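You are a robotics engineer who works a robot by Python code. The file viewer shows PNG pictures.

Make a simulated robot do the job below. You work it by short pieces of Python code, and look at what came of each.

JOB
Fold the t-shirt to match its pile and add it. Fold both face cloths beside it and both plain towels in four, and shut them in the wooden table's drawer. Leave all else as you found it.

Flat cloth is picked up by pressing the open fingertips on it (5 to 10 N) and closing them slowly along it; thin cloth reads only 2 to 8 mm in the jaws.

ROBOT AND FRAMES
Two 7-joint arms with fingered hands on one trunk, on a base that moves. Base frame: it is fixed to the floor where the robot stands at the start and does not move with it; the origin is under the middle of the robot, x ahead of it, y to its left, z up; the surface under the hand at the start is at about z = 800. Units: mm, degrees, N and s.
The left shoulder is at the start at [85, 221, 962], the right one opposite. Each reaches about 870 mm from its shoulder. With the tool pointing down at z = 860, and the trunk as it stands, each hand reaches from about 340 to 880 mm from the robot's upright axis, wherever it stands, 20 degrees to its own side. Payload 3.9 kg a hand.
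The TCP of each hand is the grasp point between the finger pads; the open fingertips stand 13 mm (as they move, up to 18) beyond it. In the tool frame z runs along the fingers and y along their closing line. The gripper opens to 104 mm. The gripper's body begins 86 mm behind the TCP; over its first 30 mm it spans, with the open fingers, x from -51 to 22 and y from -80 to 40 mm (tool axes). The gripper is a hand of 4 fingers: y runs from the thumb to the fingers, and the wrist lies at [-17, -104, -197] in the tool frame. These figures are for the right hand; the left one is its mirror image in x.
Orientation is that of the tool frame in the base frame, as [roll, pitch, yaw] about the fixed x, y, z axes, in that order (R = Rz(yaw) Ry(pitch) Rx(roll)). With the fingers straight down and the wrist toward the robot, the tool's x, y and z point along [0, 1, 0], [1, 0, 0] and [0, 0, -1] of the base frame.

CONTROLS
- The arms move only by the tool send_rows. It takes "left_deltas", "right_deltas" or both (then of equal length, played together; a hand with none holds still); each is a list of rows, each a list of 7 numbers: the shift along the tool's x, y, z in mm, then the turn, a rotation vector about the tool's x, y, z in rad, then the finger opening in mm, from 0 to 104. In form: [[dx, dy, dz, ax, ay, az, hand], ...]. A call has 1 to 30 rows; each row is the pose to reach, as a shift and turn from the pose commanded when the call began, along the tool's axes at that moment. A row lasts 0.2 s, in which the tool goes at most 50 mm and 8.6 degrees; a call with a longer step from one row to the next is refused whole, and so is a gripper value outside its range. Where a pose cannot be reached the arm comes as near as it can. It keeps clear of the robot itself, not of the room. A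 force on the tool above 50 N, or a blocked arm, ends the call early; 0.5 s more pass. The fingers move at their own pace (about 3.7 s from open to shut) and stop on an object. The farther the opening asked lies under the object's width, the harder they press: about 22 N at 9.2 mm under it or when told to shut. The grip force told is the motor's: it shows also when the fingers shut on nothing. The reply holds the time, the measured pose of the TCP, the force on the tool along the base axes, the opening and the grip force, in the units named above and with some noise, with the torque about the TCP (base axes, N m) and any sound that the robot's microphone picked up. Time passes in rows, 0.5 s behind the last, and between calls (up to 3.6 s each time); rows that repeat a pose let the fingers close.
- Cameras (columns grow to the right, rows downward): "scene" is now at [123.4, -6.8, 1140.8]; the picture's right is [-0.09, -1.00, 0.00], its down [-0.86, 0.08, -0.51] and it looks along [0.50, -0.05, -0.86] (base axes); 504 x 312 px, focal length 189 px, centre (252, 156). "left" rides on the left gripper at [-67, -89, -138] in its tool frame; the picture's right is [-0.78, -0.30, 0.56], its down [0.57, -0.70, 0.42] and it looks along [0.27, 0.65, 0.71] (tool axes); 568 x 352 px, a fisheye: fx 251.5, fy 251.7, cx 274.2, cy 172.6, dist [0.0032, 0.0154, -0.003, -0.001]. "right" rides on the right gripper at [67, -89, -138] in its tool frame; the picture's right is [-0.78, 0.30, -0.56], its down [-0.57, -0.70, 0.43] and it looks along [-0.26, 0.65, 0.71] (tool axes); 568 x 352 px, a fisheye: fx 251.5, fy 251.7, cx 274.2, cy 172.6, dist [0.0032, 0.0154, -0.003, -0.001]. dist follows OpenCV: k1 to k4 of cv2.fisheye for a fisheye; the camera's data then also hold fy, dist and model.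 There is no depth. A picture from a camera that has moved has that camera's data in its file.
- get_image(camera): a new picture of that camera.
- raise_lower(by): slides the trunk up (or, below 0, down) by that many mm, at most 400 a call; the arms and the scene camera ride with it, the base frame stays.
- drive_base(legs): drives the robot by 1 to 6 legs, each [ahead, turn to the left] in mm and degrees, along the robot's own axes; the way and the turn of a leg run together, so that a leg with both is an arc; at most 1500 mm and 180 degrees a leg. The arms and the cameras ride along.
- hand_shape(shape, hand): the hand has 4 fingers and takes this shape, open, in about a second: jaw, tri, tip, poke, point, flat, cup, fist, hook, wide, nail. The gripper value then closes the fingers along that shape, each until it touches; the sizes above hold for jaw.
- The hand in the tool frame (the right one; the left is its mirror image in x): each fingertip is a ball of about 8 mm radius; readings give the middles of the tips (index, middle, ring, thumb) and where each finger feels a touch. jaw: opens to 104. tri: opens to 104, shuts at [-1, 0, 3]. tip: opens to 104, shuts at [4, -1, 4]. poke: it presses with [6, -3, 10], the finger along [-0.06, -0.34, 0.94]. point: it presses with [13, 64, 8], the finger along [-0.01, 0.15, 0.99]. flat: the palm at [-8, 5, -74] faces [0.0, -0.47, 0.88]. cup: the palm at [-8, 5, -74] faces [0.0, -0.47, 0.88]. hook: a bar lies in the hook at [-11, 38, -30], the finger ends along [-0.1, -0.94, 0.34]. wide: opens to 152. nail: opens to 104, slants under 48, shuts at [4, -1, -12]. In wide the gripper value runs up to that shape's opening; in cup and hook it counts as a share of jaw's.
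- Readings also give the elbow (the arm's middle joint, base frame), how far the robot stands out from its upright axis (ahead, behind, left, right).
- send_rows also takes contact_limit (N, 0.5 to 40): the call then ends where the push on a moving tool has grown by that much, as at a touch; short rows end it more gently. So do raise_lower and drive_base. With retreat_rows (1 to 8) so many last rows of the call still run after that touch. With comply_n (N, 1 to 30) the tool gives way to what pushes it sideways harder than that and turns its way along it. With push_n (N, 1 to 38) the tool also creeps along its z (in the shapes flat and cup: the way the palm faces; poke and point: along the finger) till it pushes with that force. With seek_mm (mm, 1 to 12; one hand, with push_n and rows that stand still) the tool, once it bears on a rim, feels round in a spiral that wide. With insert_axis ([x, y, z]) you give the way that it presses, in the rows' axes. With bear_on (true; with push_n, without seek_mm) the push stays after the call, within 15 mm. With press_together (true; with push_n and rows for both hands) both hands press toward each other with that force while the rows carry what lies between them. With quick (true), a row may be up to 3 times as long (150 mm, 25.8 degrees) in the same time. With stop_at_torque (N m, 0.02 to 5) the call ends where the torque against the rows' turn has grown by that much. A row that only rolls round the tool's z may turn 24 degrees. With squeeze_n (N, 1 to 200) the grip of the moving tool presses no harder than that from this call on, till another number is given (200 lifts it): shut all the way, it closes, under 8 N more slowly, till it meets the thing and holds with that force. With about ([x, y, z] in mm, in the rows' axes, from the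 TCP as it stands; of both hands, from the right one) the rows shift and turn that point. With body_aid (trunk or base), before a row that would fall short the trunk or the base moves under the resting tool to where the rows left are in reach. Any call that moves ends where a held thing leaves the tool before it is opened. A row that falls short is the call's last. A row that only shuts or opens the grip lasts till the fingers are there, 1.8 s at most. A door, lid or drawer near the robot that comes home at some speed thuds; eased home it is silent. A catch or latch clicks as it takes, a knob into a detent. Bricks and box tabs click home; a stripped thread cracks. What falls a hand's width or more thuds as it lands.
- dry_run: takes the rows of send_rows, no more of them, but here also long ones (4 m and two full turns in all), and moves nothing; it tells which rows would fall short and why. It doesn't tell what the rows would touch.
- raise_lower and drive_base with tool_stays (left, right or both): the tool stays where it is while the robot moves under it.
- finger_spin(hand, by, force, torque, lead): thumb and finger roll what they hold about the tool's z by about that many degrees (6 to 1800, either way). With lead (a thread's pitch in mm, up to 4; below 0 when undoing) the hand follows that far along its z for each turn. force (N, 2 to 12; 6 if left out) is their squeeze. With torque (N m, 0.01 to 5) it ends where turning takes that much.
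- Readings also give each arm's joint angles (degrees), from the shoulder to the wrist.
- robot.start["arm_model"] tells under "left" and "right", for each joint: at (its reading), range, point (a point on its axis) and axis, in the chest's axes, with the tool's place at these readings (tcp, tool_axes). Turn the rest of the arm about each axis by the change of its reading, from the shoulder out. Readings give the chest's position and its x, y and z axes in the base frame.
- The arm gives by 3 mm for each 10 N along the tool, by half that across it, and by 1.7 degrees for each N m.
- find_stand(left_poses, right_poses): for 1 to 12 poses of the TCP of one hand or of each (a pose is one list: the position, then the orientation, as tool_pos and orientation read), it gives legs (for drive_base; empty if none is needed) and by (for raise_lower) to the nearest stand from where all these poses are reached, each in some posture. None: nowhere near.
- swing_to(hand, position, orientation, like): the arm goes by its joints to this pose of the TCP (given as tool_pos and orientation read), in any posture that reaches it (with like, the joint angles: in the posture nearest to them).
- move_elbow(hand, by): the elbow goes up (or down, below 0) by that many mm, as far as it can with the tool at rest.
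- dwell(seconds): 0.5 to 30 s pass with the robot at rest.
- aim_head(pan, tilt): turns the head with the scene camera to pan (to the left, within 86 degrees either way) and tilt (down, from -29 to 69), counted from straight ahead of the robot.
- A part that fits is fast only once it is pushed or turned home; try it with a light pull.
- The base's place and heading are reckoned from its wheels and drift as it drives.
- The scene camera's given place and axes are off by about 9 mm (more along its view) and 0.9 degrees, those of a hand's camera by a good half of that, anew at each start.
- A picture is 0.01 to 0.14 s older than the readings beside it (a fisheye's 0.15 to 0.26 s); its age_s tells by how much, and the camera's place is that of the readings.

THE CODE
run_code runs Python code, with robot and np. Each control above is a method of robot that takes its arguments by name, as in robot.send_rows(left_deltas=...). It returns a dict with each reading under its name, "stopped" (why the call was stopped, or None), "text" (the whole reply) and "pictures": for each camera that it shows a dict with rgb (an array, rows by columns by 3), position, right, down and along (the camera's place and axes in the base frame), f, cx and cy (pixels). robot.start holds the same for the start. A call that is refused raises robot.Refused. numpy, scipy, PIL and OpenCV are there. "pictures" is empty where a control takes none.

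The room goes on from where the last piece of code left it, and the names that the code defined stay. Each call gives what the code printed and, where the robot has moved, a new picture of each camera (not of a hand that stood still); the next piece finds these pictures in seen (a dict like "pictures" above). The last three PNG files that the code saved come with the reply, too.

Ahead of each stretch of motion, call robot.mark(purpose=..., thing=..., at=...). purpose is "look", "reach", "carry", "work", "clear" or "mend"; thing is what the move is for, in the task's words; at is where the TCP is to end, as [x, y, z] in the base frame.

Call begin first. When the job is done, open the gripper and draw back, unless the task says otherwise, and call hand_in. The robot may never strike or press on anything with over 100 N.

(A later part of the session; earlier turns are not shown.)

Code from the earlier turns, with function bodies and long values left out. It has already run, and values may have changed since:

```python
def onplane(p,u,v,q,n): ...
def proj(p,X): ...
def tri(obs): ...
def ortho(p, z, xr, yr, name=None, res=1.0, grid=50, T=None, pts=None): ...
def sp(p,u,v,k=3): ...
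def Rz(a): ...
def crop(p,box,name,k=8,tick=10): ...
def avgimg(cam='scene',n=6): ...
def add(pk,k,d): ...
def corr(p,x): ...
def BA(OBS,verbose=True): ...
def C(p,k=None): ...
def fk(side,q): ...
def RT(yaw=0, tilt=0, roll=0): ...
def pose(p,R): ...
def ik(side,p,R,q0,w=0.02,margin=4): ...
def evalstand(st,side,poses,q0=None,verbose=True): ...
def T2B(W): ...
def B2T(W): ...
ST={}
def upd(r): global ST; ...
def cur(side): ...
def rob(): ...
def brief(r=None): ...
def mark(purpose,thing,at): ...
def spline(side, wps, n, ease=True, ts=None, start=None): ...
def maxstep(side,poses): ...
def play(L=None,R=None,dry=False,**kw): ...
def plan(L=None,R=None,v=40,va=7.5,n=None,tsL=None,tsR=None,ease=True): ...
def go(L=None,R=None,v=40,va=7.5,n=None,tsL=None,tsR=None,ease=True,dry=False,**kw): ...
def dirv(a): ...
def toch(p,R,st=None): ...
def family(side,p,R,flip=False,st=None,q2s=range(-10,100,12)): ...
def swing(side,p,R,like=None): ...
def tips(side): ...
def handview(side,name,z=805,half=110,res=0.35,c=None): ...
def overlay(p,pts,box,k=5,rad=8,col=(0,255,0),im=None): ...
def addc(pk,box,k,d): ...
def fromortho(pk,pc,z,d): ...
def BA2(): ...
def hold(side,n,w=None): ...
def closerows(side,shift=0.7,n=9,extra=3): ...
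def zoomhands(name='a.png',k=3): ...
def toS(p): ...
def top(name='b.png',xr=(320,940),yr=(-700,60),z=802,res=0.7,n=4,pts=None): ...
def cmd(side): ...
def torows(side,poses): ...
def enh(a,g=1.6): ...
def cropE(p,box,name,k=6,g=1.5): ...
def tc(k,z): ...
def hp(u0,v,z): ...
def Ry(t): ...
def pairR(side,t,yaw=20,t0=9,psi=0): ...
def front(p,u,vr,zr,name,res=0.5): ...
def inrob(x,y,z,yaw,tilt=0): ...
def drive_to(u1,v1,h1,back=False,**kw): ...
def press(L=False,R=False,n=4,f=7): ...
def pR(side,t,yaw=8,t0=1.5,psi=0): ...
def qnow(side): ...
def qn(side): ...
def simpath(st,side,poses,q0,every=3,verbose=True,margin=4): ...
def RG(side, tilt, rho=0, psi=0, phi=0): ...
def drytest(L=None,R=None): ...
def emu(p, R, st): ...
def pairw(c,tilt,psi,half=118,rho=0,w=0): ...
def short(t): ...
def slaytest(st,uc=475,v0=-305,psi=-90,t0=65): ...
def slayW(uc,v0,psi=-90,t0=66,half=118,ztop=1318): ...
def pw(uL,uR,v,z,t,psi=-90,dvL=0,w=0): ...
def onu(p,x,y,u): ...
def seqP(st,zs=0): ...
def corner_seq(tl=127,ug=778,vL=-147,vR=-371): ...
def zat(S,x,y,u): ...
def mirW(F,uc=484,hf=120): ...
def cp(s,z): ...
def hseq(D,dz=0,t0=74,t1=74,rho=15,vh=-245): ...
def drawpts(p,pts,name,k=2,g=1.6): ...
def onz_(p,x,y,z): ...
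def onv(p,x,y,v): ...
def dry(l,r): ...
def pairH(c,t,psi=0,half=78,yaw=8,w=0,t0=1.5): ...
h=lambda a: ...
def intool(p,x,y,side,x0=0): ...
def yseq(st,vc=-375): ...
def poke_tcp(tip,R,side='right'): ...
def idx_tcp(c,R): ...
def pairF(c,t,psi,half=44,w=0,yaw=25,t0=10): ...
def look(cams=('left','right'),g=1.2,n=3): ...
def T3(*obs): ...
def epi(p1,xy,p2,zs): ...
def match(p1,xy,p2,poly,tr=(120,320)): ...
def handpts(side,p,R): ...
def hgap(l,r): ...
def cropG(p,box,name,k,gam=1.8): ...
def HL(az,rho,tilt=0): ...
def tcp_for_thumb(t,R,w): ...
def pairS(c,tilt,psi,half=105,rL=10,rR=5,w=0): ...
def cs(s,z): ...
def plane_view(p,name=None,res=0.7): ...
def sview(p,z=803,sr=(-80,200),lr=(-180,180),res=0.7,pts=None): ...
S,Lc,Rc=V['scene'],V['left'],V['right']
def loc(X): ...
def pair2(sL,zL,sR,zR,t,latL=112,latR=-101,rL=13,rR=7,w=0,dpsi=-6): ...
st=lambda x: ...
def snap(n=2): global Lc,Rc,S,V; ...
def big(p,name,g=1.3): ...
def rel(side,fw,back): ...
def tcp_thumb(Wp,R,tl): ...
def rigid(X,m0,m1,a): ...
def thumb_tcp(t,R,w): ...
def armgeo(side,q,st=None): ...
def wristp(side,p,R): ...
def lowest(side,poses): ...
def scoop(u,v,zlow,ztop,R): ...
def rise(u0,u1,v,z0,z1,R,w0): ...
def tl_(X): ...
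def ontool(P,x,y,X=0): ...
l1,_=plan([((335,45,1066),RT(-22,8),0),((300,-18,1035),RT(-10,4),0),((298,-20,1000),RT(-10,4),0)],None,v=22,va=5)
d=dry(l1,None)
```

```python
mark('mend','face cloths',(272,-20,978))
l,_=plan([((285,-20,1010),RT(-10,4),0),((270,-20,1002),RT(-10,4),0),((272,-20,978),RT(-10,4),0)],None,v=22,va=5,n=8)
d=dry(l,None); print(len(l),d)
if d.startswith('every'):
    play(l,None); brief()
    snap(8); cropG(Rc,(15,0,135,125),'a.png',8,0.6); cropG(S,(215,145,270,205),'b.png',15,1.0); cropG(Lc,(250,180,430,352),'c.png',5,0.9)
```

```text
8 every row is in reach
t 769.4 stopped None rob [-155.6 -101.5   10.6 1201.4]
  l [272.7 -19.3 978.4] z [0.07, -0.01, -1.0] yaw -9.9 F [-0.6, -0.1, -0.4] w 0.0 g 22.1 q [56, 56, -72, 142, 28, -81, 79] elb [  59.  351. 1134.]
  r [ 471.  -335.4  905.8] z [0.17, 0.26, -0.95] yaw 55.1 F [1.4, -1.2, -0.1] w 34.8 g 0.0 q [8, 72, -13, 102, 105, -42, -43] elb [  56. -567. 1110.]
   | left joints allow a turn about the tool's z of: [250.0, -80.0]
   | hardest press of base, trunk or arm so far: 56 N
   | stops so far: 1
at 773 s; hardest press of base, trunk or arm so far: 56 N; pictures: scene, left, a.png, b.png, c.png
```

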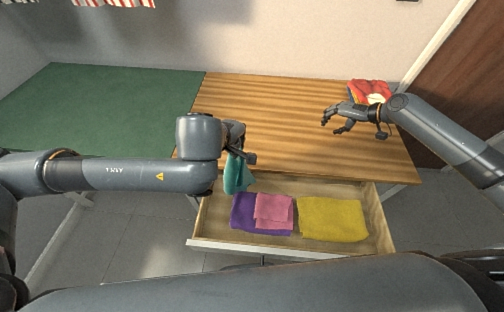

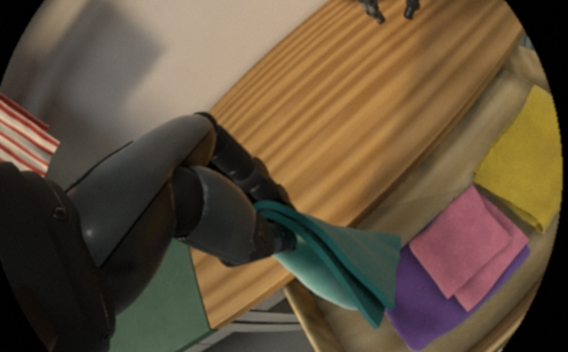

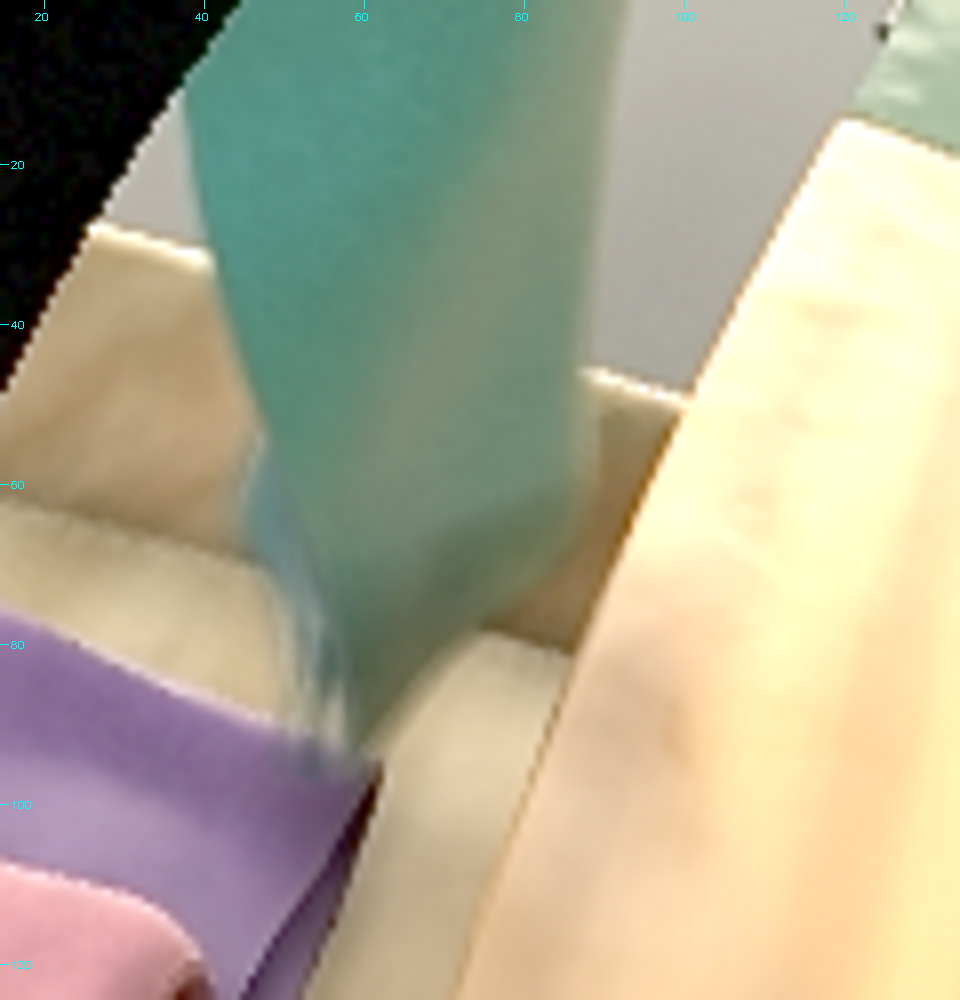

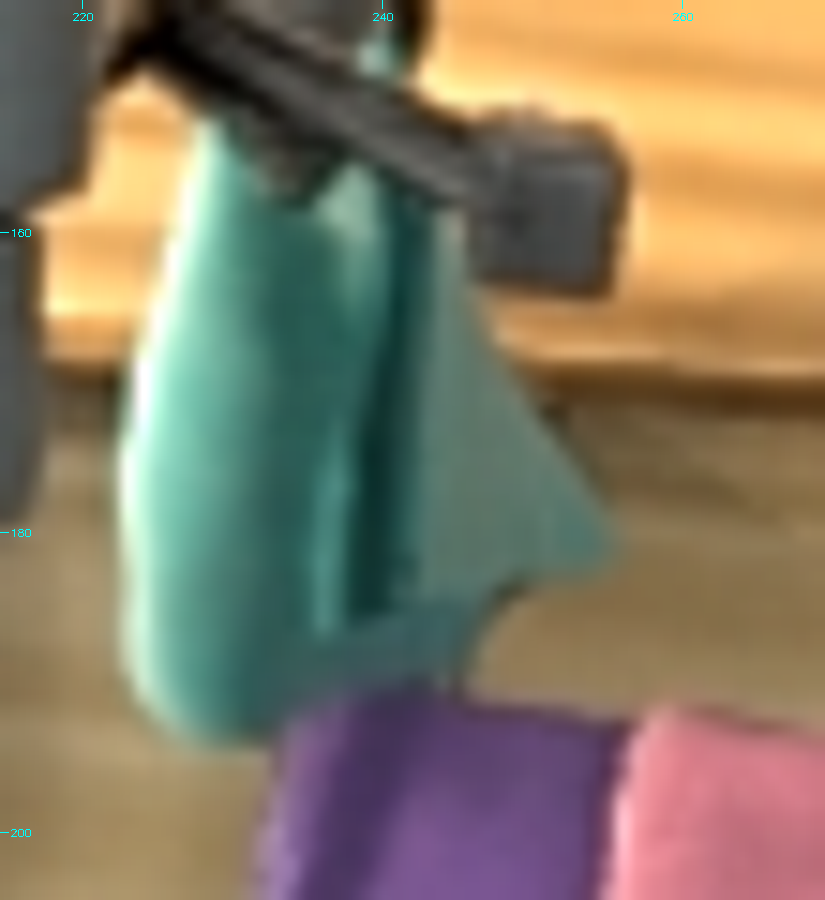

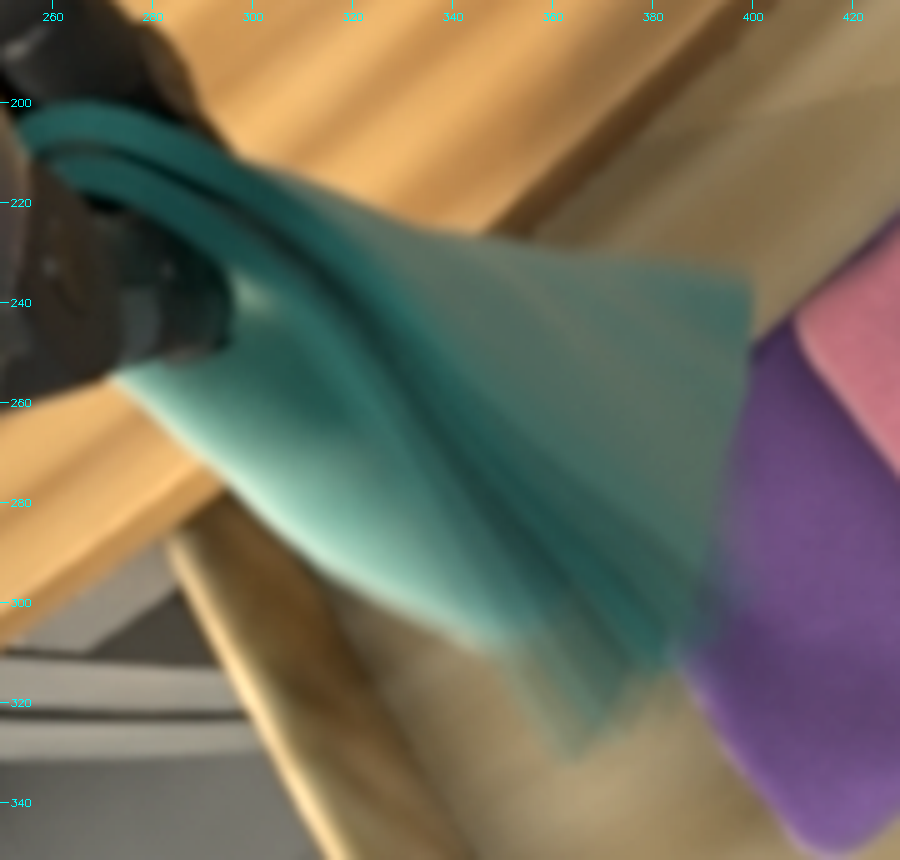

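```python
l,_=plan([((320,-20,974),RT(-10,3),0),((405,-22,935),RT(-8,-3),0),((470,-22,872),RT(-6,-9),0),((496,-22,836),RT(-6,-12),0)],None,v=18,va=5)
d=dry(l,None); print(len(l),d)
if d.startswith('every'):
    mark('work','face cloths',l[-1][0])
    play(l,None); brief()
    snap(6); cropG(Rc,(40,20,260,160),'a.png',5,0.7); cropG(S,(205,105,285,195),'b.png',11,1.0); big(Lc,'c.png',1.2)
```

```text
21 every row is in reach
t 777.8 stopped None rob [-155.6 -101.5   10.6 1201.2]
  l [496.4 -22.2 835.9] z [-0.2, 0.02, -0.98] yaw -6.2 F [-0.4, -0.2, -0.3] w 0.0 g 22.9 q [67, 22, -75, 68, 53, -60, 50] elb [ 152.  201. 1109.]
  r [ 471.1 -335.7  905.7] z [0.17, 0.26, -0.95] yaw 55.1 F [1.3, -1.1, -0.4] w 34.8 g 0.0 q [8, 72, -13, 102, 105, -42, -43] elb [  56. -567. 1110.]
   | left joints allow a turn about the tool's z of: [50.0, -60.0]
   | hardest press of base, trunk or arm so far: 56 N
   | stops so far: 1
at 778 s; hardest press of base, trunk or arm so far: 56 N; pictures: scene, left, a.png, b.png, c.png
```

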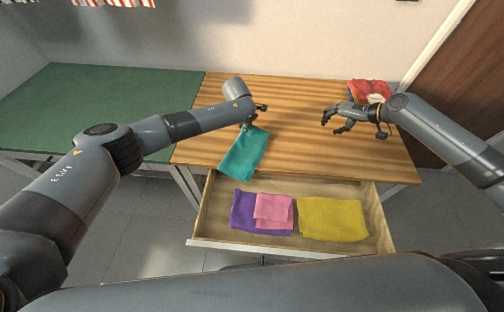

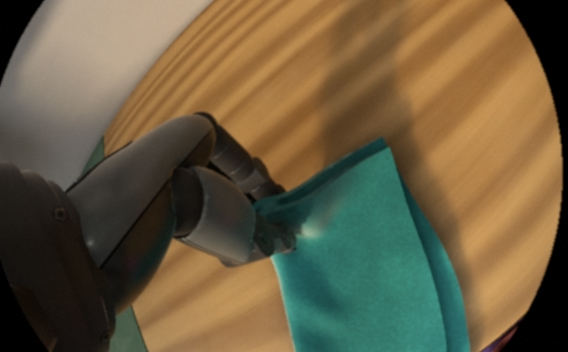

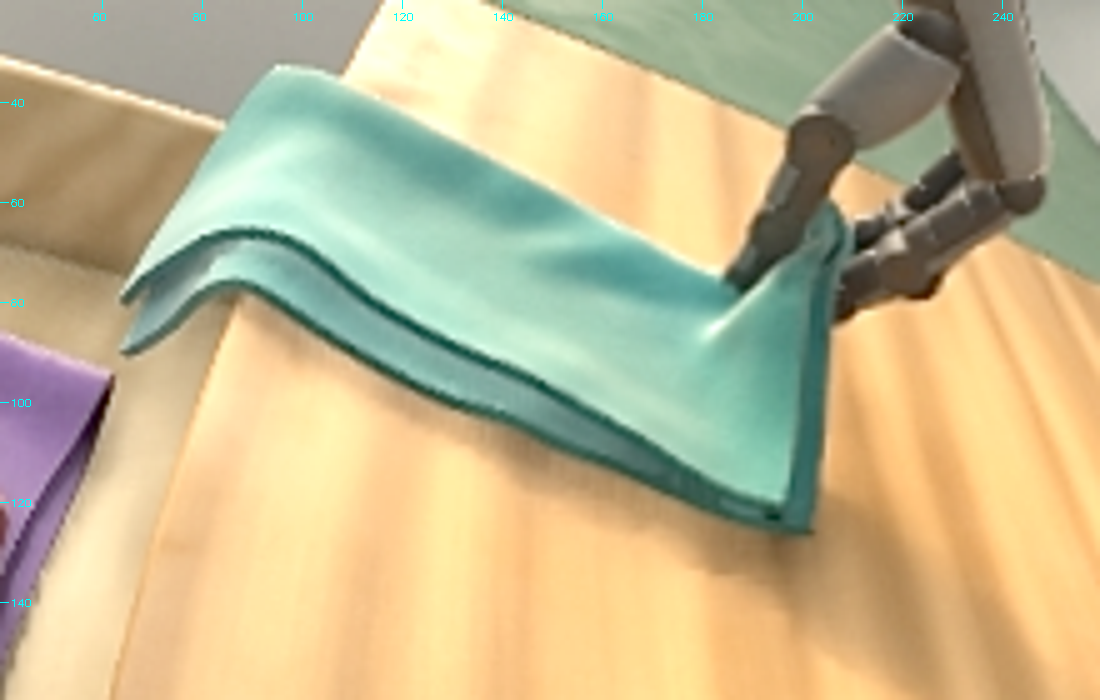

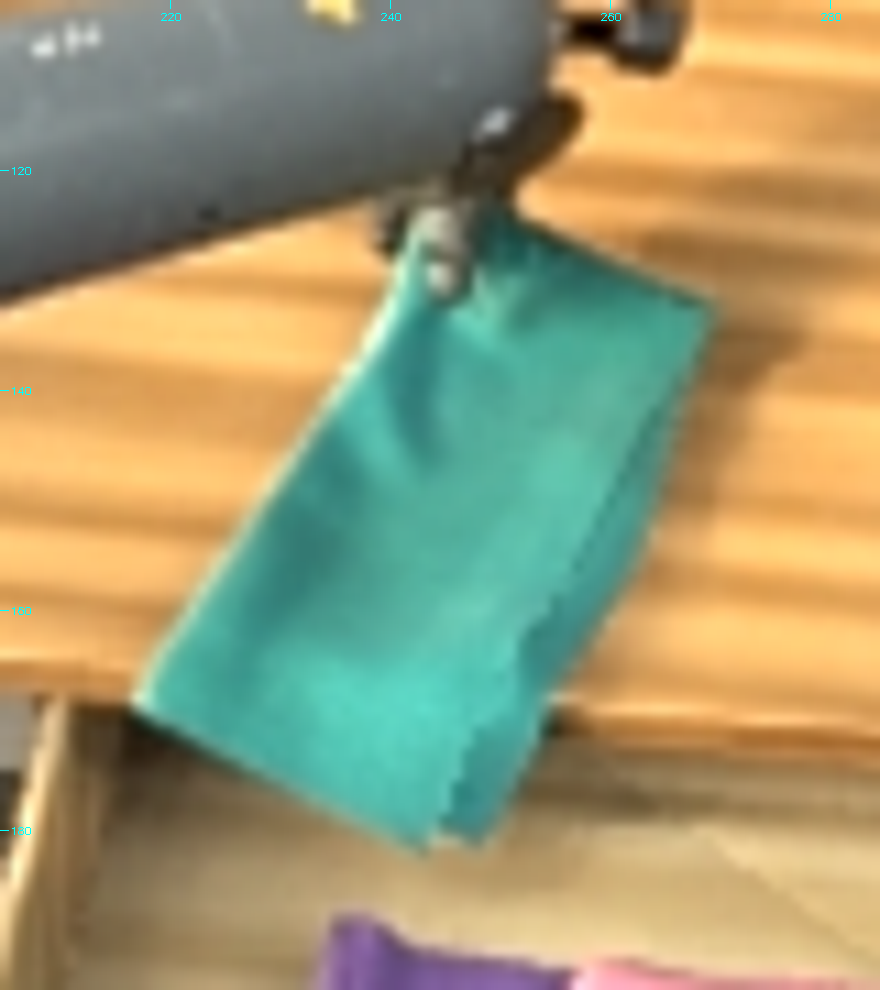

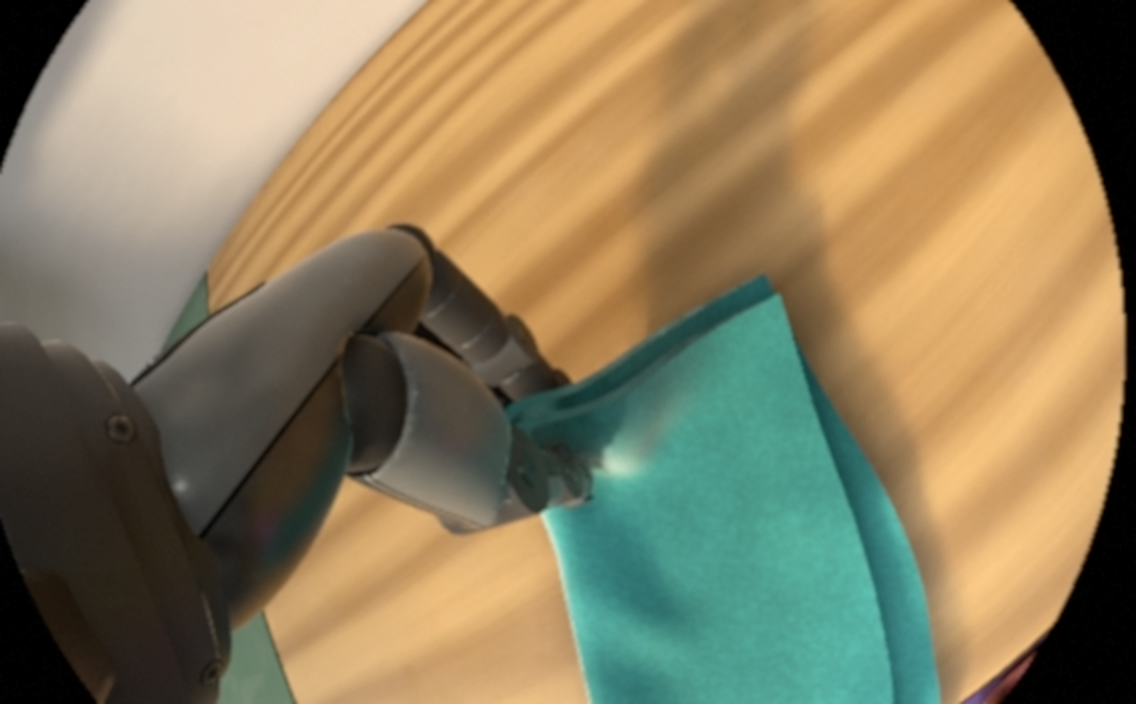

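```python
snap(10)
print('tube end',T3((Rc,95,33),(S,217.3,167.5)))
print('top layer corner',T3((Rc,64,79.5),(S,243,182)))
print('bottom layer corner',T3((Rc,64.3,89.5),(S,248.7,181.3)))
polyS=[(217,169.5),(225,173.5),(234,178),(243,182)]
for xy in [(90,39),(84,47),(78,58),(72,68)]:
    print(xy,match(Rc,xy,S,polyS,(300,600)))
print('far corner',T3((Lc,383,138),(S,269.5,132.5)))
ortho(S,805,(250,540),(-150,120),'a.png',T=T2B,res=0.35)
```

```text
tube end (array([310.,  63., 815.]), [0.9, 0.9])
top layer corner (array([289., -31., 764.]), [3.9, 3.9])
bottom layer corner (array([296., -52., 760.]), [4.2, 4.2])
(90, 39) (array([306.,  61., 803.]), np.float64(0.1))
(84, 47) (array([302.,  42., 794.]), np.float64(0.1))
(78, 58) (array([299.,  22., 780.]), np.float64(0.1))
(72, 68) (array([296.,   4., 769.]), np.float64(0.1))
far corner (array([ 502., -120.,  809.]), [1.1, 1.1])
at 778 s; hardest press of base, trunk or arm so far: 56 N; pictures: a.png
```

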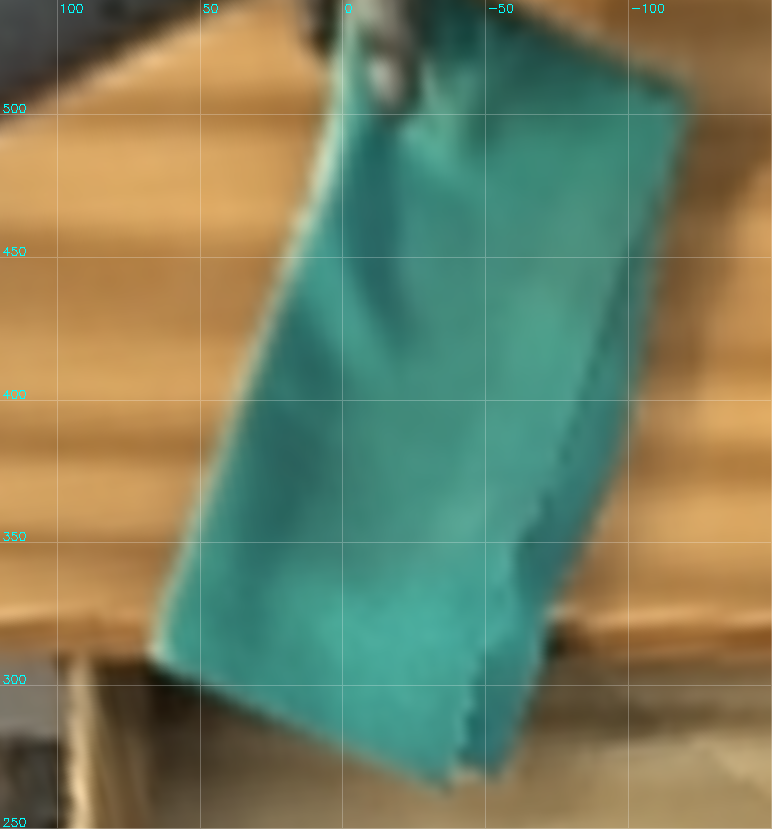

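```python
Rs=RT(-18,35)
pre=thumb_tcp((262,22,782),Rs,104)
N=26
l=spline('left',[((512,-23,838),RT(-6,-12),34),((522,-16,868),RT(-8,-6),38),((470,130,935),RT(-20,10),40),((380,300,965),RT(-25,18),40)],N,False,ts=[.24,.38,.7,1])
r=spline('right',[((400,-250,905),RT(32,22),62),((315,-70,875),RT(-6,31),92),(pre,Rs,104)],N,True,ts=[.4,.72,1])
print(maxstep('left',l),maxstep('right',r),lowest('right',r),dry(l,r))
print(hgap(l,r))
sc=spline('right',[(thumb_tcp((300,10,757),Rs,101),Rs,101)],4,True,start=r[-1])
print(simpath(rob(),'right',r+sc,ST['right_joint angles'],every=5),lowest('right',sc))
print(simpath(rob(),'left',l,ST['left_joint angles'],every=6))
```

```text
(np.float64(27.46982309317994), np.float64(2.4010269360436336)) (np.float64(37.547661726143545), np.float64(6.151273850122814)) 814 every row is in reach
[247, 244, 241, 237, 231, 223, 216, 209, 203, 197, 196, 195, 194, 192, 192, 196, 202, 212, 216, 216, 218, 222, 229, 237, 249, 262]
r 4 [ 451. -321.  906.] err 0.0 0.0 q [ -1.  78. -14. 113.  94. -28. -25.] elb [  32. -580. 1134.] wr [ 353. -453. 1056.]
r 9 [ 410. -265.  905.] err 0.0 0.0 q [-12.  57. -10. 128.  39. -35.  14.] elb [ -24. -548. 1039.] wr [ 281. -376. 1050.]
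r 14 [ 338. -135.  890.] err 0.0 0.0 q [-20.  11. -35. 126. -41. -51.  43.] elb [-118. -359.  924.] wr [ 158. -176. 1016.]
r 19 [311. -33. 858.] err 0.0 0.0 q [-15.  -5. -48. 100. -79. -66.  76.] elb [-107. -269.  920.] wr [117. -14. 968.]
r 24 [308.   4. 824.] err 0.0 0.0 q [ -9. -12. -48.  83. -87. -73.  89.] elb [ -84. -233.  923.] wr [114.  47. 926.]
r 29 [344.  -4. 793.] err 0.0 0.0 q [ -4. -12. -43.  75. -85. -71.  94.] elb [ -56. -231.  921.] wr [151.  41. 895.]
(np.float64(0.06394358527162249), np.float64(18.409753878238313), array([ -3.7, -11.5, -43.2,  75. , -85.1, -70.7,  94. ])) 788
l 5 [511. -23. 838.] err 0.0 0.0 q [ 69.  18. -75.  62.  55. -60.  48.] elb [ 159.  185. 1113.] wr [ 452.    0. 1052.]
l 11 [517.   3. 886.] err 0.0 0.0 q [ 66.  30. -73.  79.  48. -55.  49.] elb [ 142.  246. 1122.] wr [ 424.   40. 1086.]
l 17 [472. 126. 934.] err 0.0 0.0 q [ 56.  59. -67. 104.  48. -40.  40.] elb [  49.  366. 1147.] wr [ 349.  188. 1110.]
l 23 [407. 253. 960.] err 0.0 0.0 q [ 51.  86. -67. 114.  70. -19.  18.] elb [ -56.  416. 1216.] wr [ 273.  331. 1120.]
l 25 [380. 300. 965.] err 0.1 0.0 q [ 48.  94. -63. 114.  99. -16. -10.] elb [ -88.  419. 1239.] wr [ 242.  383. 1120.]
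(np.float64(0.1376275175871176), np.float64(16.508135210062093), array([ 47.6,  93.9, -62.8, 114.2,  98.6, -16.1,  -9.5]))
at 778 s; hardest press of base, trunk or arm so far: 56 N; pictures: scene
```

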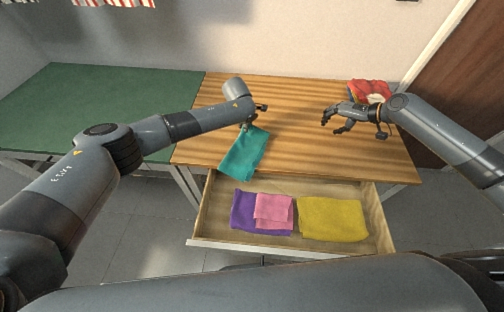

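```python
rs=rise(300,308,10,757,807,Rs,101)
def laypath(yaw,start):
    if yaw>0:
        a=spline('right',[((345,-10,900),RT(-10,25),0),((330,-120,1050),RT(20,14),0),((225,-335,1000),RT(90,10),0)],18,True,start=start)
        b=spline('right',[((225,-335,950),RT(90,10),0),((225,-455,832),RT(90,14),0),((225,-365,753),RT(90,-48),0),((225,-300,830),RT(90,-12),0)],20,False,start=a[-1])
    else:
        a=spline('right',[((345,-10,900),RT(-18,25),0),((330,-150,1050),RT(-40,10),0),((210,-425,1000),RT(-90,4),0)],18,True,start=start)
        b=spline('right',[((210,-425,950),RT(-90,4),0),((210,-305,832),RT(-90,4),0),((210,-398,753),RT(-90,-48),0),((210,-460,830),RT(-90,-12),0)],20,False,start=a[-1])
    return a+b
for yaw in (90,-90):
    P=r[::3]+sc[-1:]+rs[::7]+laypath(yaw,rs[-1])
    print(yaw,dry(None,P))
    print(simpath(rob(),'right',r+sc+rs+laypath(yaw,rs[-1]),ST['right_joint angles'],every=6,verbose=True))
```

```text
90 right hand would fall short: row 11, 12, 13, 14, 15, 16, 17, 18, 19, 20, 21, 22, 23, 24, 25, 26, 27, 28, 29, 30 (row 11: the arm would meet the other 
r 5 [ 445. -314.  906.] err 0.0 0.0 q [ -3.  78. -14. 116.  85. -24. -16.] elb [  26. -581. 1135.] wr [ 340. -442. 1055.]
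r 11 [ 387. -230.  904.] err 0.0 0.0 q [-15.  41. -15. 132.  13. -44.  24.] elb [ -57. -495.  979.] wr [ 238. -321. 1043.]
r 17 [314. -62. 872.] err 0.0 0.0 q [-18.  -1. -46. 109. -73. -61.  69.] elb [-118. -290.  920.] wr [122. -55. 986.]
r 23 [308.   0. 830.] err 0.0 0.0 q [-10. -11. -48.  85. -86. -72.  87.] elb [ -87. -238.  922.] wr [114.  39. 933.]
r 29 [344.  -4. 793.] err 0.0 0.0 q [ -4. -12. -43.  75. -85. -71.  94.] elb [ -56. -231.  921.] wr [151.  41. 895.]
r 35 [337.  -0. 813.] err 0.0 0.0 q [ -5. -12. -44.  78. -85. -72.  91.] elb [ -63. -228.  923.] wr [143.  45. 914.]
r 41 [326.   4. 819.] err 0.0 0.0 q [ -6. -13. -46.  80. -86. -73.  90.] elb [ -70. -227.  923.] wr [132.  49. 920.]
r 47 [313.   8. 814.] err 0.0 0.0 q [ -8. -13. -47.  79. -87. -74.  92.] elb [ -76. -228.  924.] wr [119.  54. 916.]
r 53 [345. -13. 909.] err 0.0 0.0 q [ -8. -16. -43. 102. -68. -69.  56.] elb [ -79. -211.  929.] wr [ 168.   -4. 1045.]
r 59 [ 316. -169. 1049.] err 22.1 2.3 q [  16.  -19.   -4.  140.   -3. -111.  -21.] elb [  34. -190.  947.] wr [ 234. -257. 1222.]
r 65 [ 243. -309. 1016.] err 0.0 0.0 q [-60.  85.  58. 137. 133. -55. -56.] elb [ -75. -597. 1241.] wr [ 239. -448. 1190.]
r 71 [ 225. -403.  876.] err 0.0 0.0 q [-52.  88.  27. 117. 139. -59. -94.] elb [ -57. -599. 1223.] wr [ 242. -547. 1046.]
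r 77 [ 225. -429.  783.] err 0.0 0.0 q [-30.  96.  -9. 124. 101. -42. -67.] elb [  -6. -595. 1224.] wr [ 242. -486.  998.]
r 83 [ 225. -352.  758.] err 0.0 0.0 q [ -0.  68. -41. 129.  44. -79. -26.] elb [  24. -561. 1076.] wr [ 242. -305.  975.]
r 87 [ 225. -300.  830.] err 0.0 0.0 q [-17.  76. -12. 138.  76. -61. -40.] elb [ -16. -587. 1126.] wr [ 242. -361. 1044.]
(np.float64(61.156603091893544), np.float64(71.75709653122465), array([-16.7,  76.4, -12.1, 138.2,  76.1, -61.3, -39.6]))
-90 right hand would fall short: row 11, 12, 13, 14, 15, 16, 17, 18, 19, 20, 22 (row 11: the arm would meet the other arm; short by 27.0 mm and 3.0 degree
r 5 [ 445. -314.  906.] err 0.0 0.0 q [ -3.  78. -14. 116.  85. -24. -16.] elb [  26. -581. 1135.] wr [ 340. -442. 1055.]
r 11 [ 387. -230.  904.] err 0.0 0.0 q [-15.  41. -15. 132.  13. -44.  24.] elb [ -57. -495.  979.] wr [ 238. -321. 1043.]
r 17 [314. -62. 872.] err 0.0 0.0 q [-18.  -1. -46. 109. -73. -61.  69.] elb [-118. -290.  920.] wr [122. -55. 986.]
r 23 [308.   0. 830.] err 0.0 0.0 q [-10. -11. -48.  85. -86. -72.  87.] elb [ -87. -238.  922.] wr [114.  39. 933.]
r 29 [344.  -4. 793.] err 0.0 0.0 q [ -4. -12. -43.  75. -85. -71.  94.] elb [ -56. -231.  921.] wr [151.  41. 895.]
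r 35 [337.  -0. 813.] err 0.0 0.0 q [ -5. -12. -44.  78. -85. -72.  91.] elb [ -63. -228.  923.] wr [143.  45. 914.]
r 41 [326.   4. 819.] err 0.0 0.0 q [ -6. -13. -46.  80. -86. -73.  90.] elb [ -70. -227.  923.] wr [132.  49. 920.]
r 47 [313.   8. 814.] err 0.0 0.0 q [ -8. -13. -47.  79. -87. -74.  92.] elb [ -76. -228.  924.] wr [119.  54. 916.]
r 53 [345. -12. 905.] err 0.0 0.0 q [ -4. -19. -43.  95. -73. -77.  66.] elb [ -63. -196.  934.] wr [ 172.   28. 1040.]
r 59 [ 322. -187. 1050.] err 13.5 3.1 q [  12.  -19.  -25.  121.  -68. -111.   46.] elb [  12. -186.  943.] wr [ 212. -107. 1210.]
r 65 [ 233. -384. 1017.] err 15.0 3.5 q [   3.  -19.    0.  137.  -73. -111.   47.] elb [ -21. -207.  930.] wr [ 195. -271. 1188.]
r 71 [ 210. -368.  884.] err 0.0 0.0 q [ -19.  -19.  -10.  129.  -65. -107.   76.] elb [-119. -219.  934.] wr [ 193. -250. 1073.]
r 77 [ 210. -332.  785.] err 0.0 0.0 q [ -24.  -19.   -4.  126.  -37. -101.   82.] elb [-137. -224.  938.] wr [ 193. -294. 1005.]
r 83 [ 210. -415.  760.] err 0.0 0.0 q [ -15.  -11.   25.  123.   -2. -106.   69.] elb [ -98. -275.  917.] wr [ 193. -455.  979.]
r 87 [ 210. -460.  830.] err 0.0 0.0 q [ -18.   -5.   12.  130.  -26. -107.   73.] elb [-113. -300.  918.] wr [ 193. -399. 1044.]
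(np.float64(41.75013832877), np.float64(18.409753878238313), array([ -18.4,   -5. ,   12.3,  130.2,  -26. , -106.7,   73.2]))
at 778 s; hardest press of base, trunk or arm so far: 56 N; pictures: scene
```

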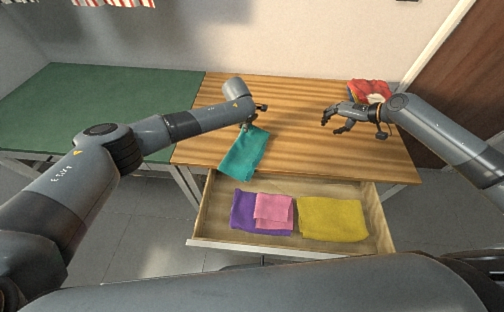

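```python
pre=thumb_tcp((260,23,786),Rs,104)
l0=spline('left',[((512,-23,838),RT(-6,-12),34)],6,False)
l1=spline('left',[((518,-20,872),RT(-8,-6),42),((420,-5,895),RT(-14,18),78),((325,8,868),RT(-18,32),102),(pre,Rs,104)],20,True,ts=[.2,.52,.8,1],start=l0[-1])
l=l0+l1
d=dry(l,None); print(maxstep('left',l),lowest('left',l),d)
print(simpath(rob(),'left',l,ST['left_joint angles'],every=6))
print([ (p+R@[0,-(w/2+8.5),3]).round().tolist() for p,R,w in l[6::2]])
if d.startswith('every'):
    mark('clear','face cloths',l0[-1][0]); play(l0,None)
    mark('reach','face cloths',pre); play(l1,None); brief(); print(tips('left'))
    snap(6); cropG(Rc,(40,20,260,160),'a.png',5,0.7); cropG(S,(205,105,285,205),'b.png',10,1.0); big(Lc,'c.png',1.2)
```

```text
(np.float64(26.569868105947243), np.float64(5.0630093567168934)) 818 every row is in reach
l 5 [512. -23. 838.] err 0.0 0.0 q [ 69.  18. -75.  62.  55. -60.  47.] elb [ 159.  184. 1113.] wr [ 453.    0. 1052.]
l 11 [514. -19. 877.] err 0.0 0.0 q [ 67.  27. -74.  77.  45. -57.  54.] elb [ 147.  229. 1116.] wr [ 422.   13. 1078.]
l 17 [378.   1. 889.] err 0.0 0.0 q [ 37.  50. -71. 117.  -9. -48.  76.] elb [  11.  344. 1053.] wr [ 215.   65. 1028.]
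l 23 [308.   8. 839.] err 0.0 0.0 q [ 15.  51. -66. 114. -48. -36.  94.] elb [ -85.  347. 1011.] wr [126.  85. 943.]
l 25 [305.   8. 823.] err 0.0 0.0 q [ 13.  50. -65. 111. -54. -33.  98.] elb [ -93.  341. 1003.] wr [122.  86. 924.]
(np.float64(0.02371644285627077), np.float64(10.226869212853003), array([ 12.8,  49.9, -65.4, 111. , -54.2, -33.5,  98.2]))
[[488.0, -20.0, 845.0], [490.0, -19.0, 859.0], [489.0, -16.0, 871.0], [465.0, -10.0, 879.0], [412.0, -1.0, 881.0], [360.0, 9.0, 874.0], [308.0, 18.0, 855.0], [278.0, 23.0, 833.0], [265.0, 23.0, 813.0], [260.0, 23.0, 793.0]]
t 783.9 stopped None rob [-155.6 -101.5   10.6 1201.9]
  l [304.9   6.8 823. ] z [0.55, -0.18, -0.82] yaw -17.6 F [-0.2, -0.2, -0.4] w 99.2 g 0.1 q [16, 51, -68, 111, -55, -36, 102] elb [ -82.  345. 1013.]
  r [ 470.9 -335.4  905.9] z [0.17, 0.26, -0.95] yaw 55.1 F [1.2, -1.2, 0.0] w 34.8 g 0.0 q [8, 72, -13, 102, 105, -42, -43] elb [  56. -567. 1110.]
   | left joints allow a turn about the tool's z of: [330.0, -120.0]
   | hardest press of base, trunk or arm so far: 56 N
   | stops so far: 1
[[346.5 -19.4 853.8]
 [356.5   2.3 852.9]
 [362.3  25.3 857.7]
 [258.3  21.5 787.4]]
at 784 s; hardest press of base, trunk or arm so far: 56 N; pictures: scene, left, a.png, b.png, c.png
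```

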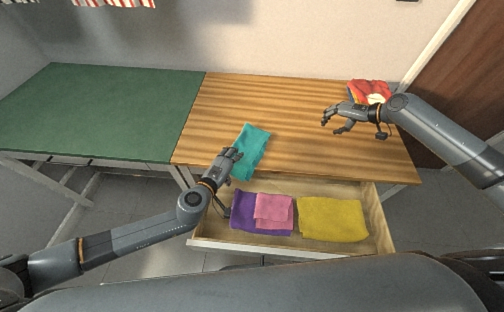

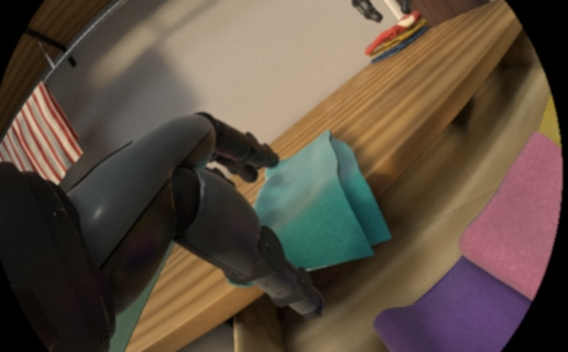

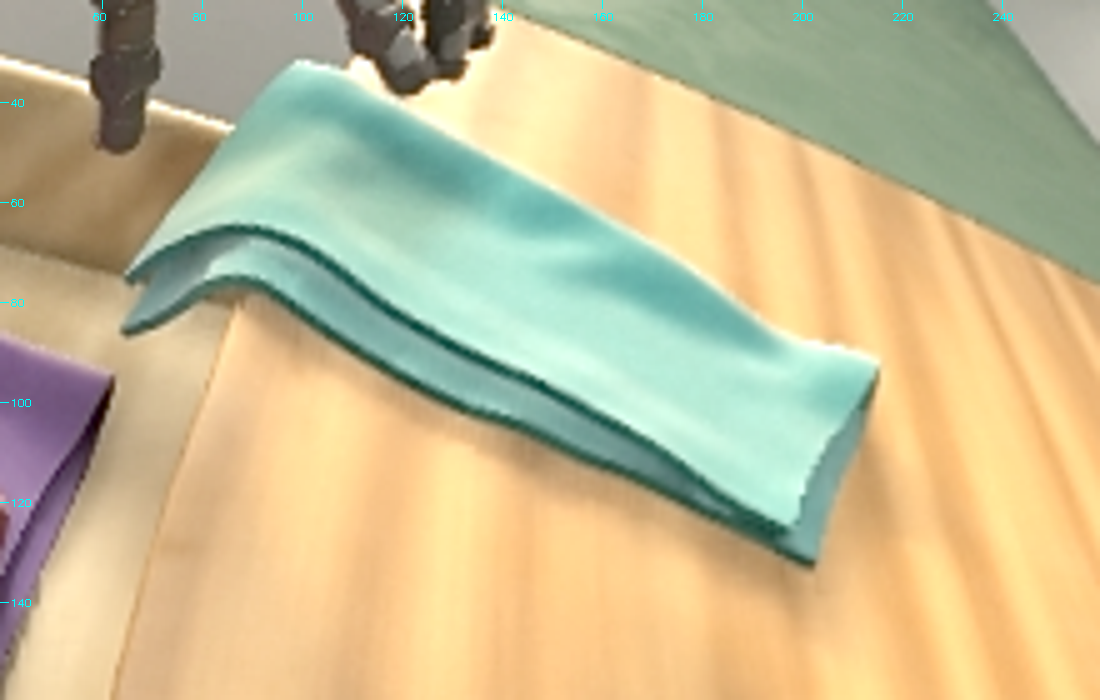

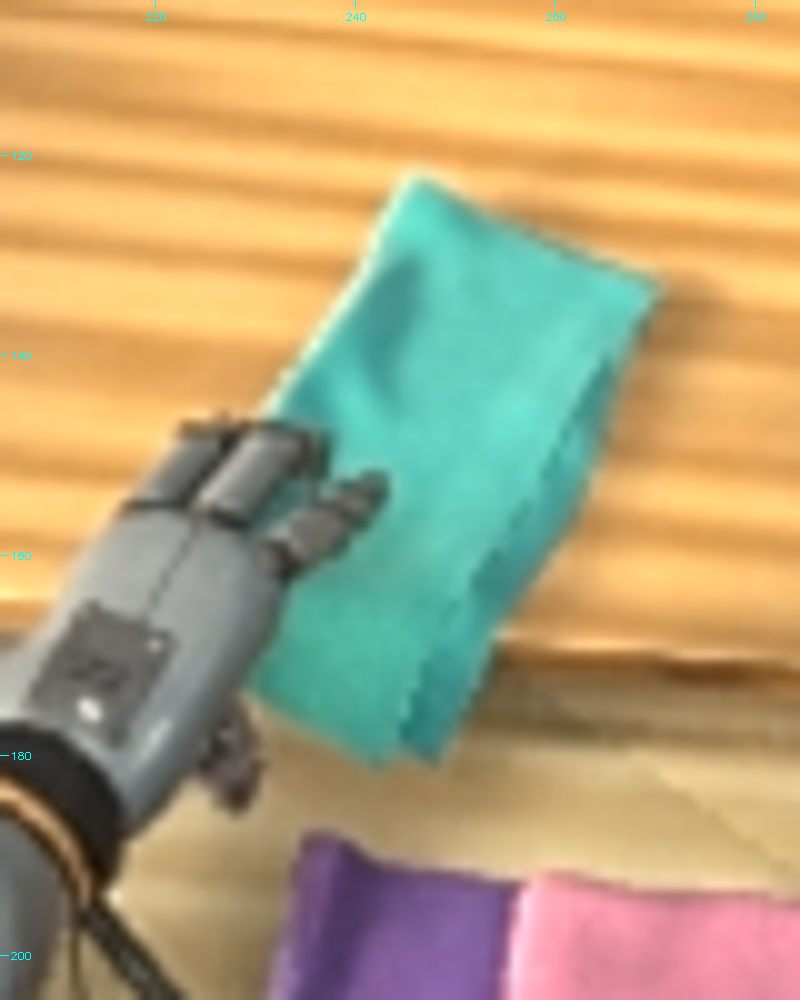

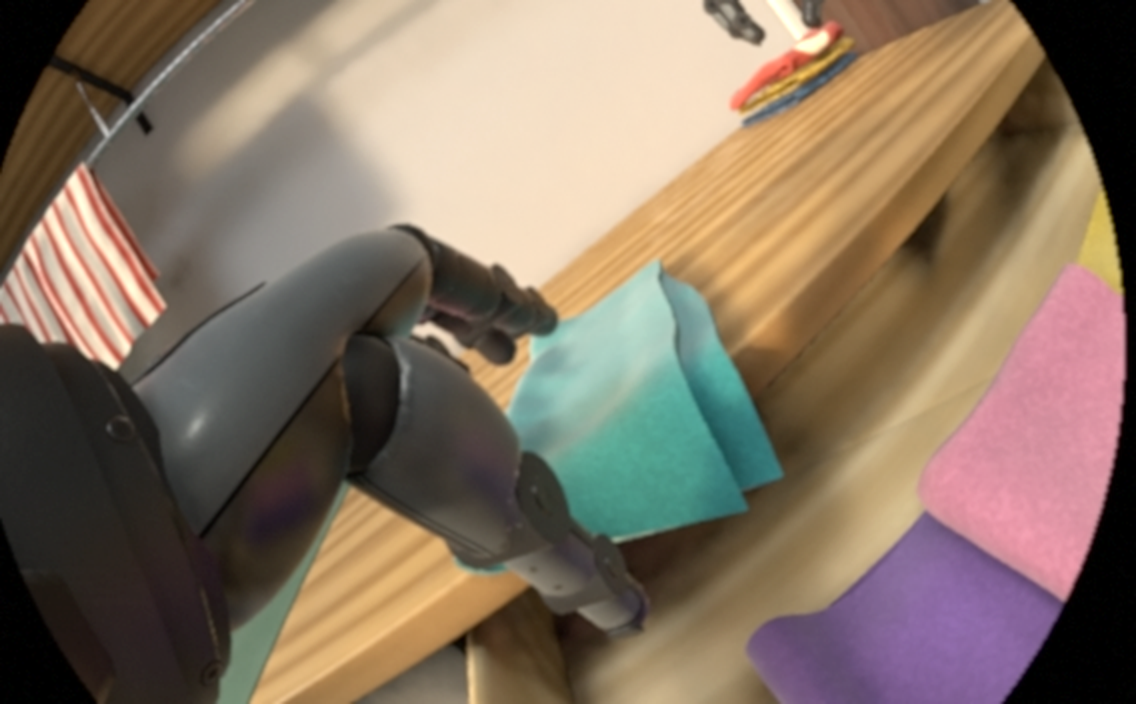

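```python
snap(8)
print('top corner',T3((Lc,373,255.5),(S,242,181.5),(Rc,64.3,75.5)),T3((Lc,373,255.5),(S,242,181.5)))
print('bottom corner',T3((Lc,390.5,238.5),(S,248,181),(Rc,64,86)),T3((Lc,390.5,238.5),(S,248,181)))
polyS=[(222,170.5),(229,174),(235,177.7),(242,181.5)]
polyR=[(97,33),(90,39),(84,47),(78,57),(71,67),(64.3,75.5)]
for xy in [(296,270),(308,270),(330,265),(350,261),(232,284)]:
    print(xy,match(Lc,xy,S,polyS,(120,260)),match(Lc,xy,Rc,polyR,(120,260)))
print('edge',onz_(Lc,170,319,800),onz_(Lc,380,166,800))
print('far', T3((Rc,215,92),(S,246,122)),T3((Rc,202,133),(S,270.5,133)))
cropG(Lc,(220,200,410,330),'a.png',5,0.9)
```

```text
top corner (array([286., -27., 765.]), [5.7, 1.3, 6.4]) (array([290., -29., 755.]), [1.4, 1.4])
bottom corner (array([293., -48., 760.]), [5.7, 2.7, 6.6]) (array([299., -51., 748.]), [0.8, 0.8])
(296, 270) (array([303.,  21., 783.]), np.float64(0.1)) (array([300.,  20., 785.]), np.float64(0.2))
(308, 270) (array([302.,  14., 776.]), np.float64(0.1)) (array([297.,  13., 780.]), np.float64(0.0))
(330, 265) (array([297.,  -1., 770.]), np.float64(0.1)) (array([294.,  -1., 773.]), np.float64(0.1))
(350, 261) (array([294., -14., 763.]), np.float64(0.1)) (array([290., -14., 766.]), np.float64(0.2))
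(232, 284) (array([294.,  59., 811.]), np.float64(4.5)) (array([308.,  65., 805.]), np.float64(0.2))
edge [334.6 153.4 800. ] [306.2 -79.3 800. ]
far (array([546., -18., 823.]), [3.4, 3.4]) (array([ 510., -126.,  805.]), [3.5, 3.5])
at 784 s; hardest press of base, trunk or arm so far: 56 N; pictures: a.png
```

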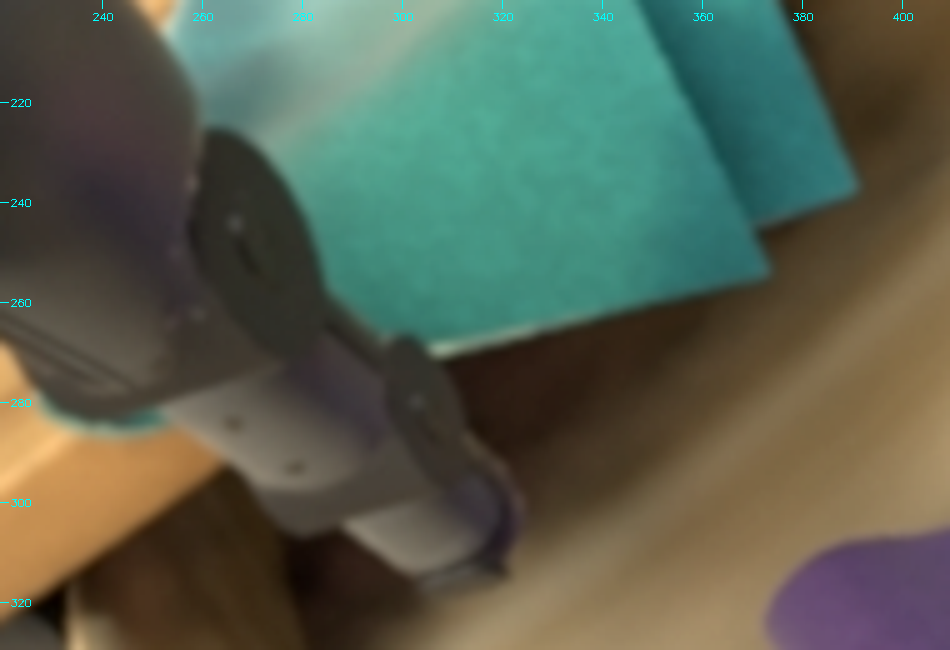

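```python
def fore(side,q):
    pts,ax=armgeo(side,q); w=pts[5]; a=ax[5]; e=pts[3]
    out=[]
    for s_ in (1,-1):
        c=w+s_*70*a; out.append(c.round())
    return w.round(),a.round(2),out,e.round()
print('now',fore('left',ST['left_joint angles']))
w,a,out,e=fore('left',ST['left_joint angles'])
for c in out+[w]: print(proj(S,T2B(c)).round())
for yaw,t in [(-18,35),(-18,39),(-12,39)]:
    R_=RT(yaw,t); l=spline('left',[(thumb_tcp((305,3,752),R_,101),R_,101)],5)
    _,_,q=simpath(rob(),'left',l,ST['left_joint angles'],verbose=False)
    print(yaw,t,fore('left',q),(l[-1][0]+R_@[11,58,4]).round(),(l[-1][0]+R_@[-67,-89,-138]).round())
cropG(S,(120,150,260,280),'a.png',7,1.0)
```

```text
now (array([122.,  86., 924.]), array([-0.2,  0.3, -0.9]), [array([106., 106., 859.]), array([138.,  66., 989.])], array([ -82.,  347., 1013.]))
[187. 219.]
[192. 190.]
[189. 206.]
-18 35 (array([166.,  66., 889.]), array([-0.2,  0.3, -0.9]), [array([152.,  90., 825.]), array([180.,  42., 954.])], array([-49., 314., 989.])) [400. -16. 818.] [184. -28. 850.]
-18 39 (array([157.,  69., 878.]), array([-0.1,  0.5, -0.9]), [array([151., 101., 816.]), array([163.,  37., 941.])], array([-57., 314., 986.])) [395. -15. 825.] [178. -26. 843.]
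-12 39 (array([151.,  53., 878.]), array([-0.1,  0.4, -0.9]), [array([140.,  79., 814.]), array([162.,  27., 943.])], array([-60., 304., 978.])) [397.  -5. 825.] [181. -39. 843.]
at 784 s; hardest press of base, trunk or arm so far: 56 N; pictures: a.png
```

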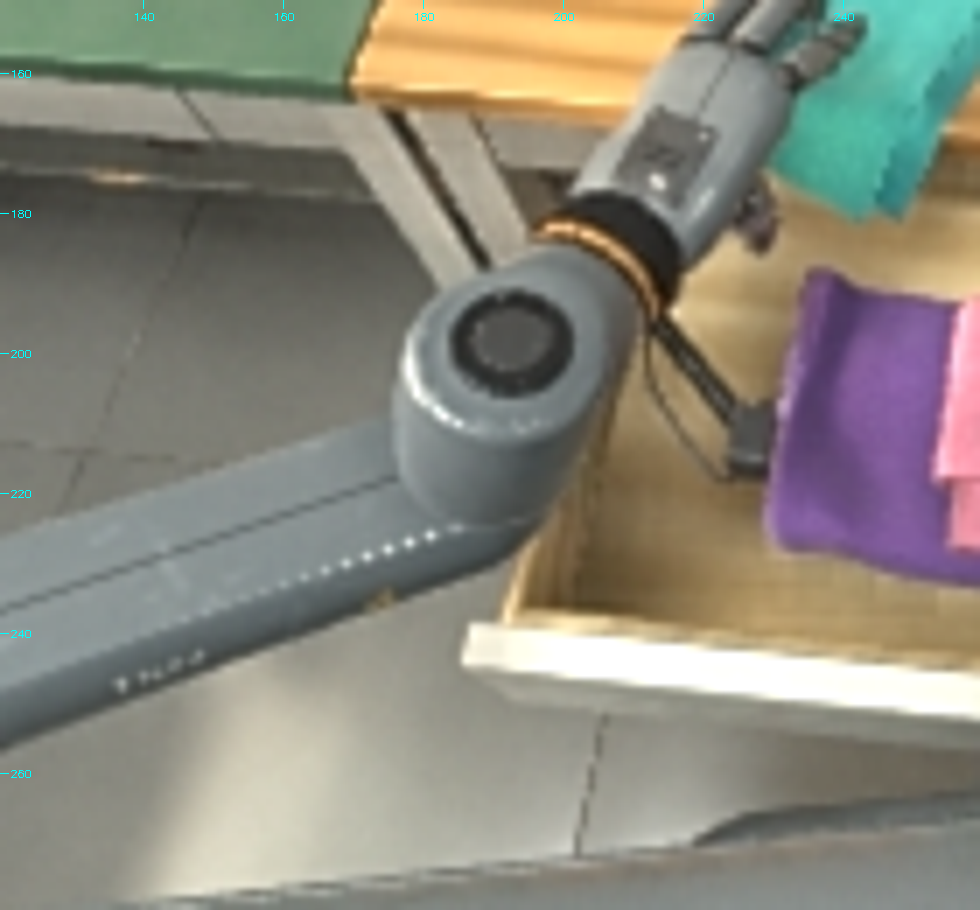

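```python
Rs=RT(-17,36)
l=spline('left',[(thumb_tcp((280,11,760),Rs,102),Rs,102),(thumb_tcp((304,3,754),Rs,101),Rs,101)],7,True)
d=dry(l,None); print(maxstep('left',l),lowest('left',l),d)
if d.startswith('every'):
    mark('reach','face cloths',l[-1][0]); play(l,None); brief(); print(tips('left'))
    snap(6); cropG(Rc,(40,20,170,120),'a.png',8,0.7); cropG(Lc,(200,130,420,330),'c.png',5,0.9)
```

```text
(np.float64(10.360917308394107), np.float64(0.35324065949186934)) 782 every row is in reach
t 785.7 stopped None rob [-155.6 -101.5   10.6 1201.9]
  l [348.9  -9.8 791.1] z [0.56, -0.18, -0.81] yaw -17.1 F [-0.3, -0.2, -0.3] w 97.3 g 0.1 q [18, 42, -67, 97, -59, -32, 106] elb [-56. 311. 986.]
  r [ 471.  -335.5  905.8] z [0.17, 0.26, -0.95] yaw 55.1 F [1.1, -1.3, 0.0] w 34.8 g 0.0 q [8, 72, -13, 102, 105, -42, -43] elb [  56. -567. 1110.]
   | left joints allow a turn about the tool's z of: [120.0, -100.0]
   | hardest press of base, trunk or arm so far: 56 N
   | stops so far: 1
[[391.8 -35.7 822.5]
 [399.2 -14.3 821.3]
 [404.7   9.7 826. ]
 [304.    4.  754.9]]
at 786 s; hardest press of base, trunk or arm so far: 56 N; pictures: scene, left, a.png, c.png
```

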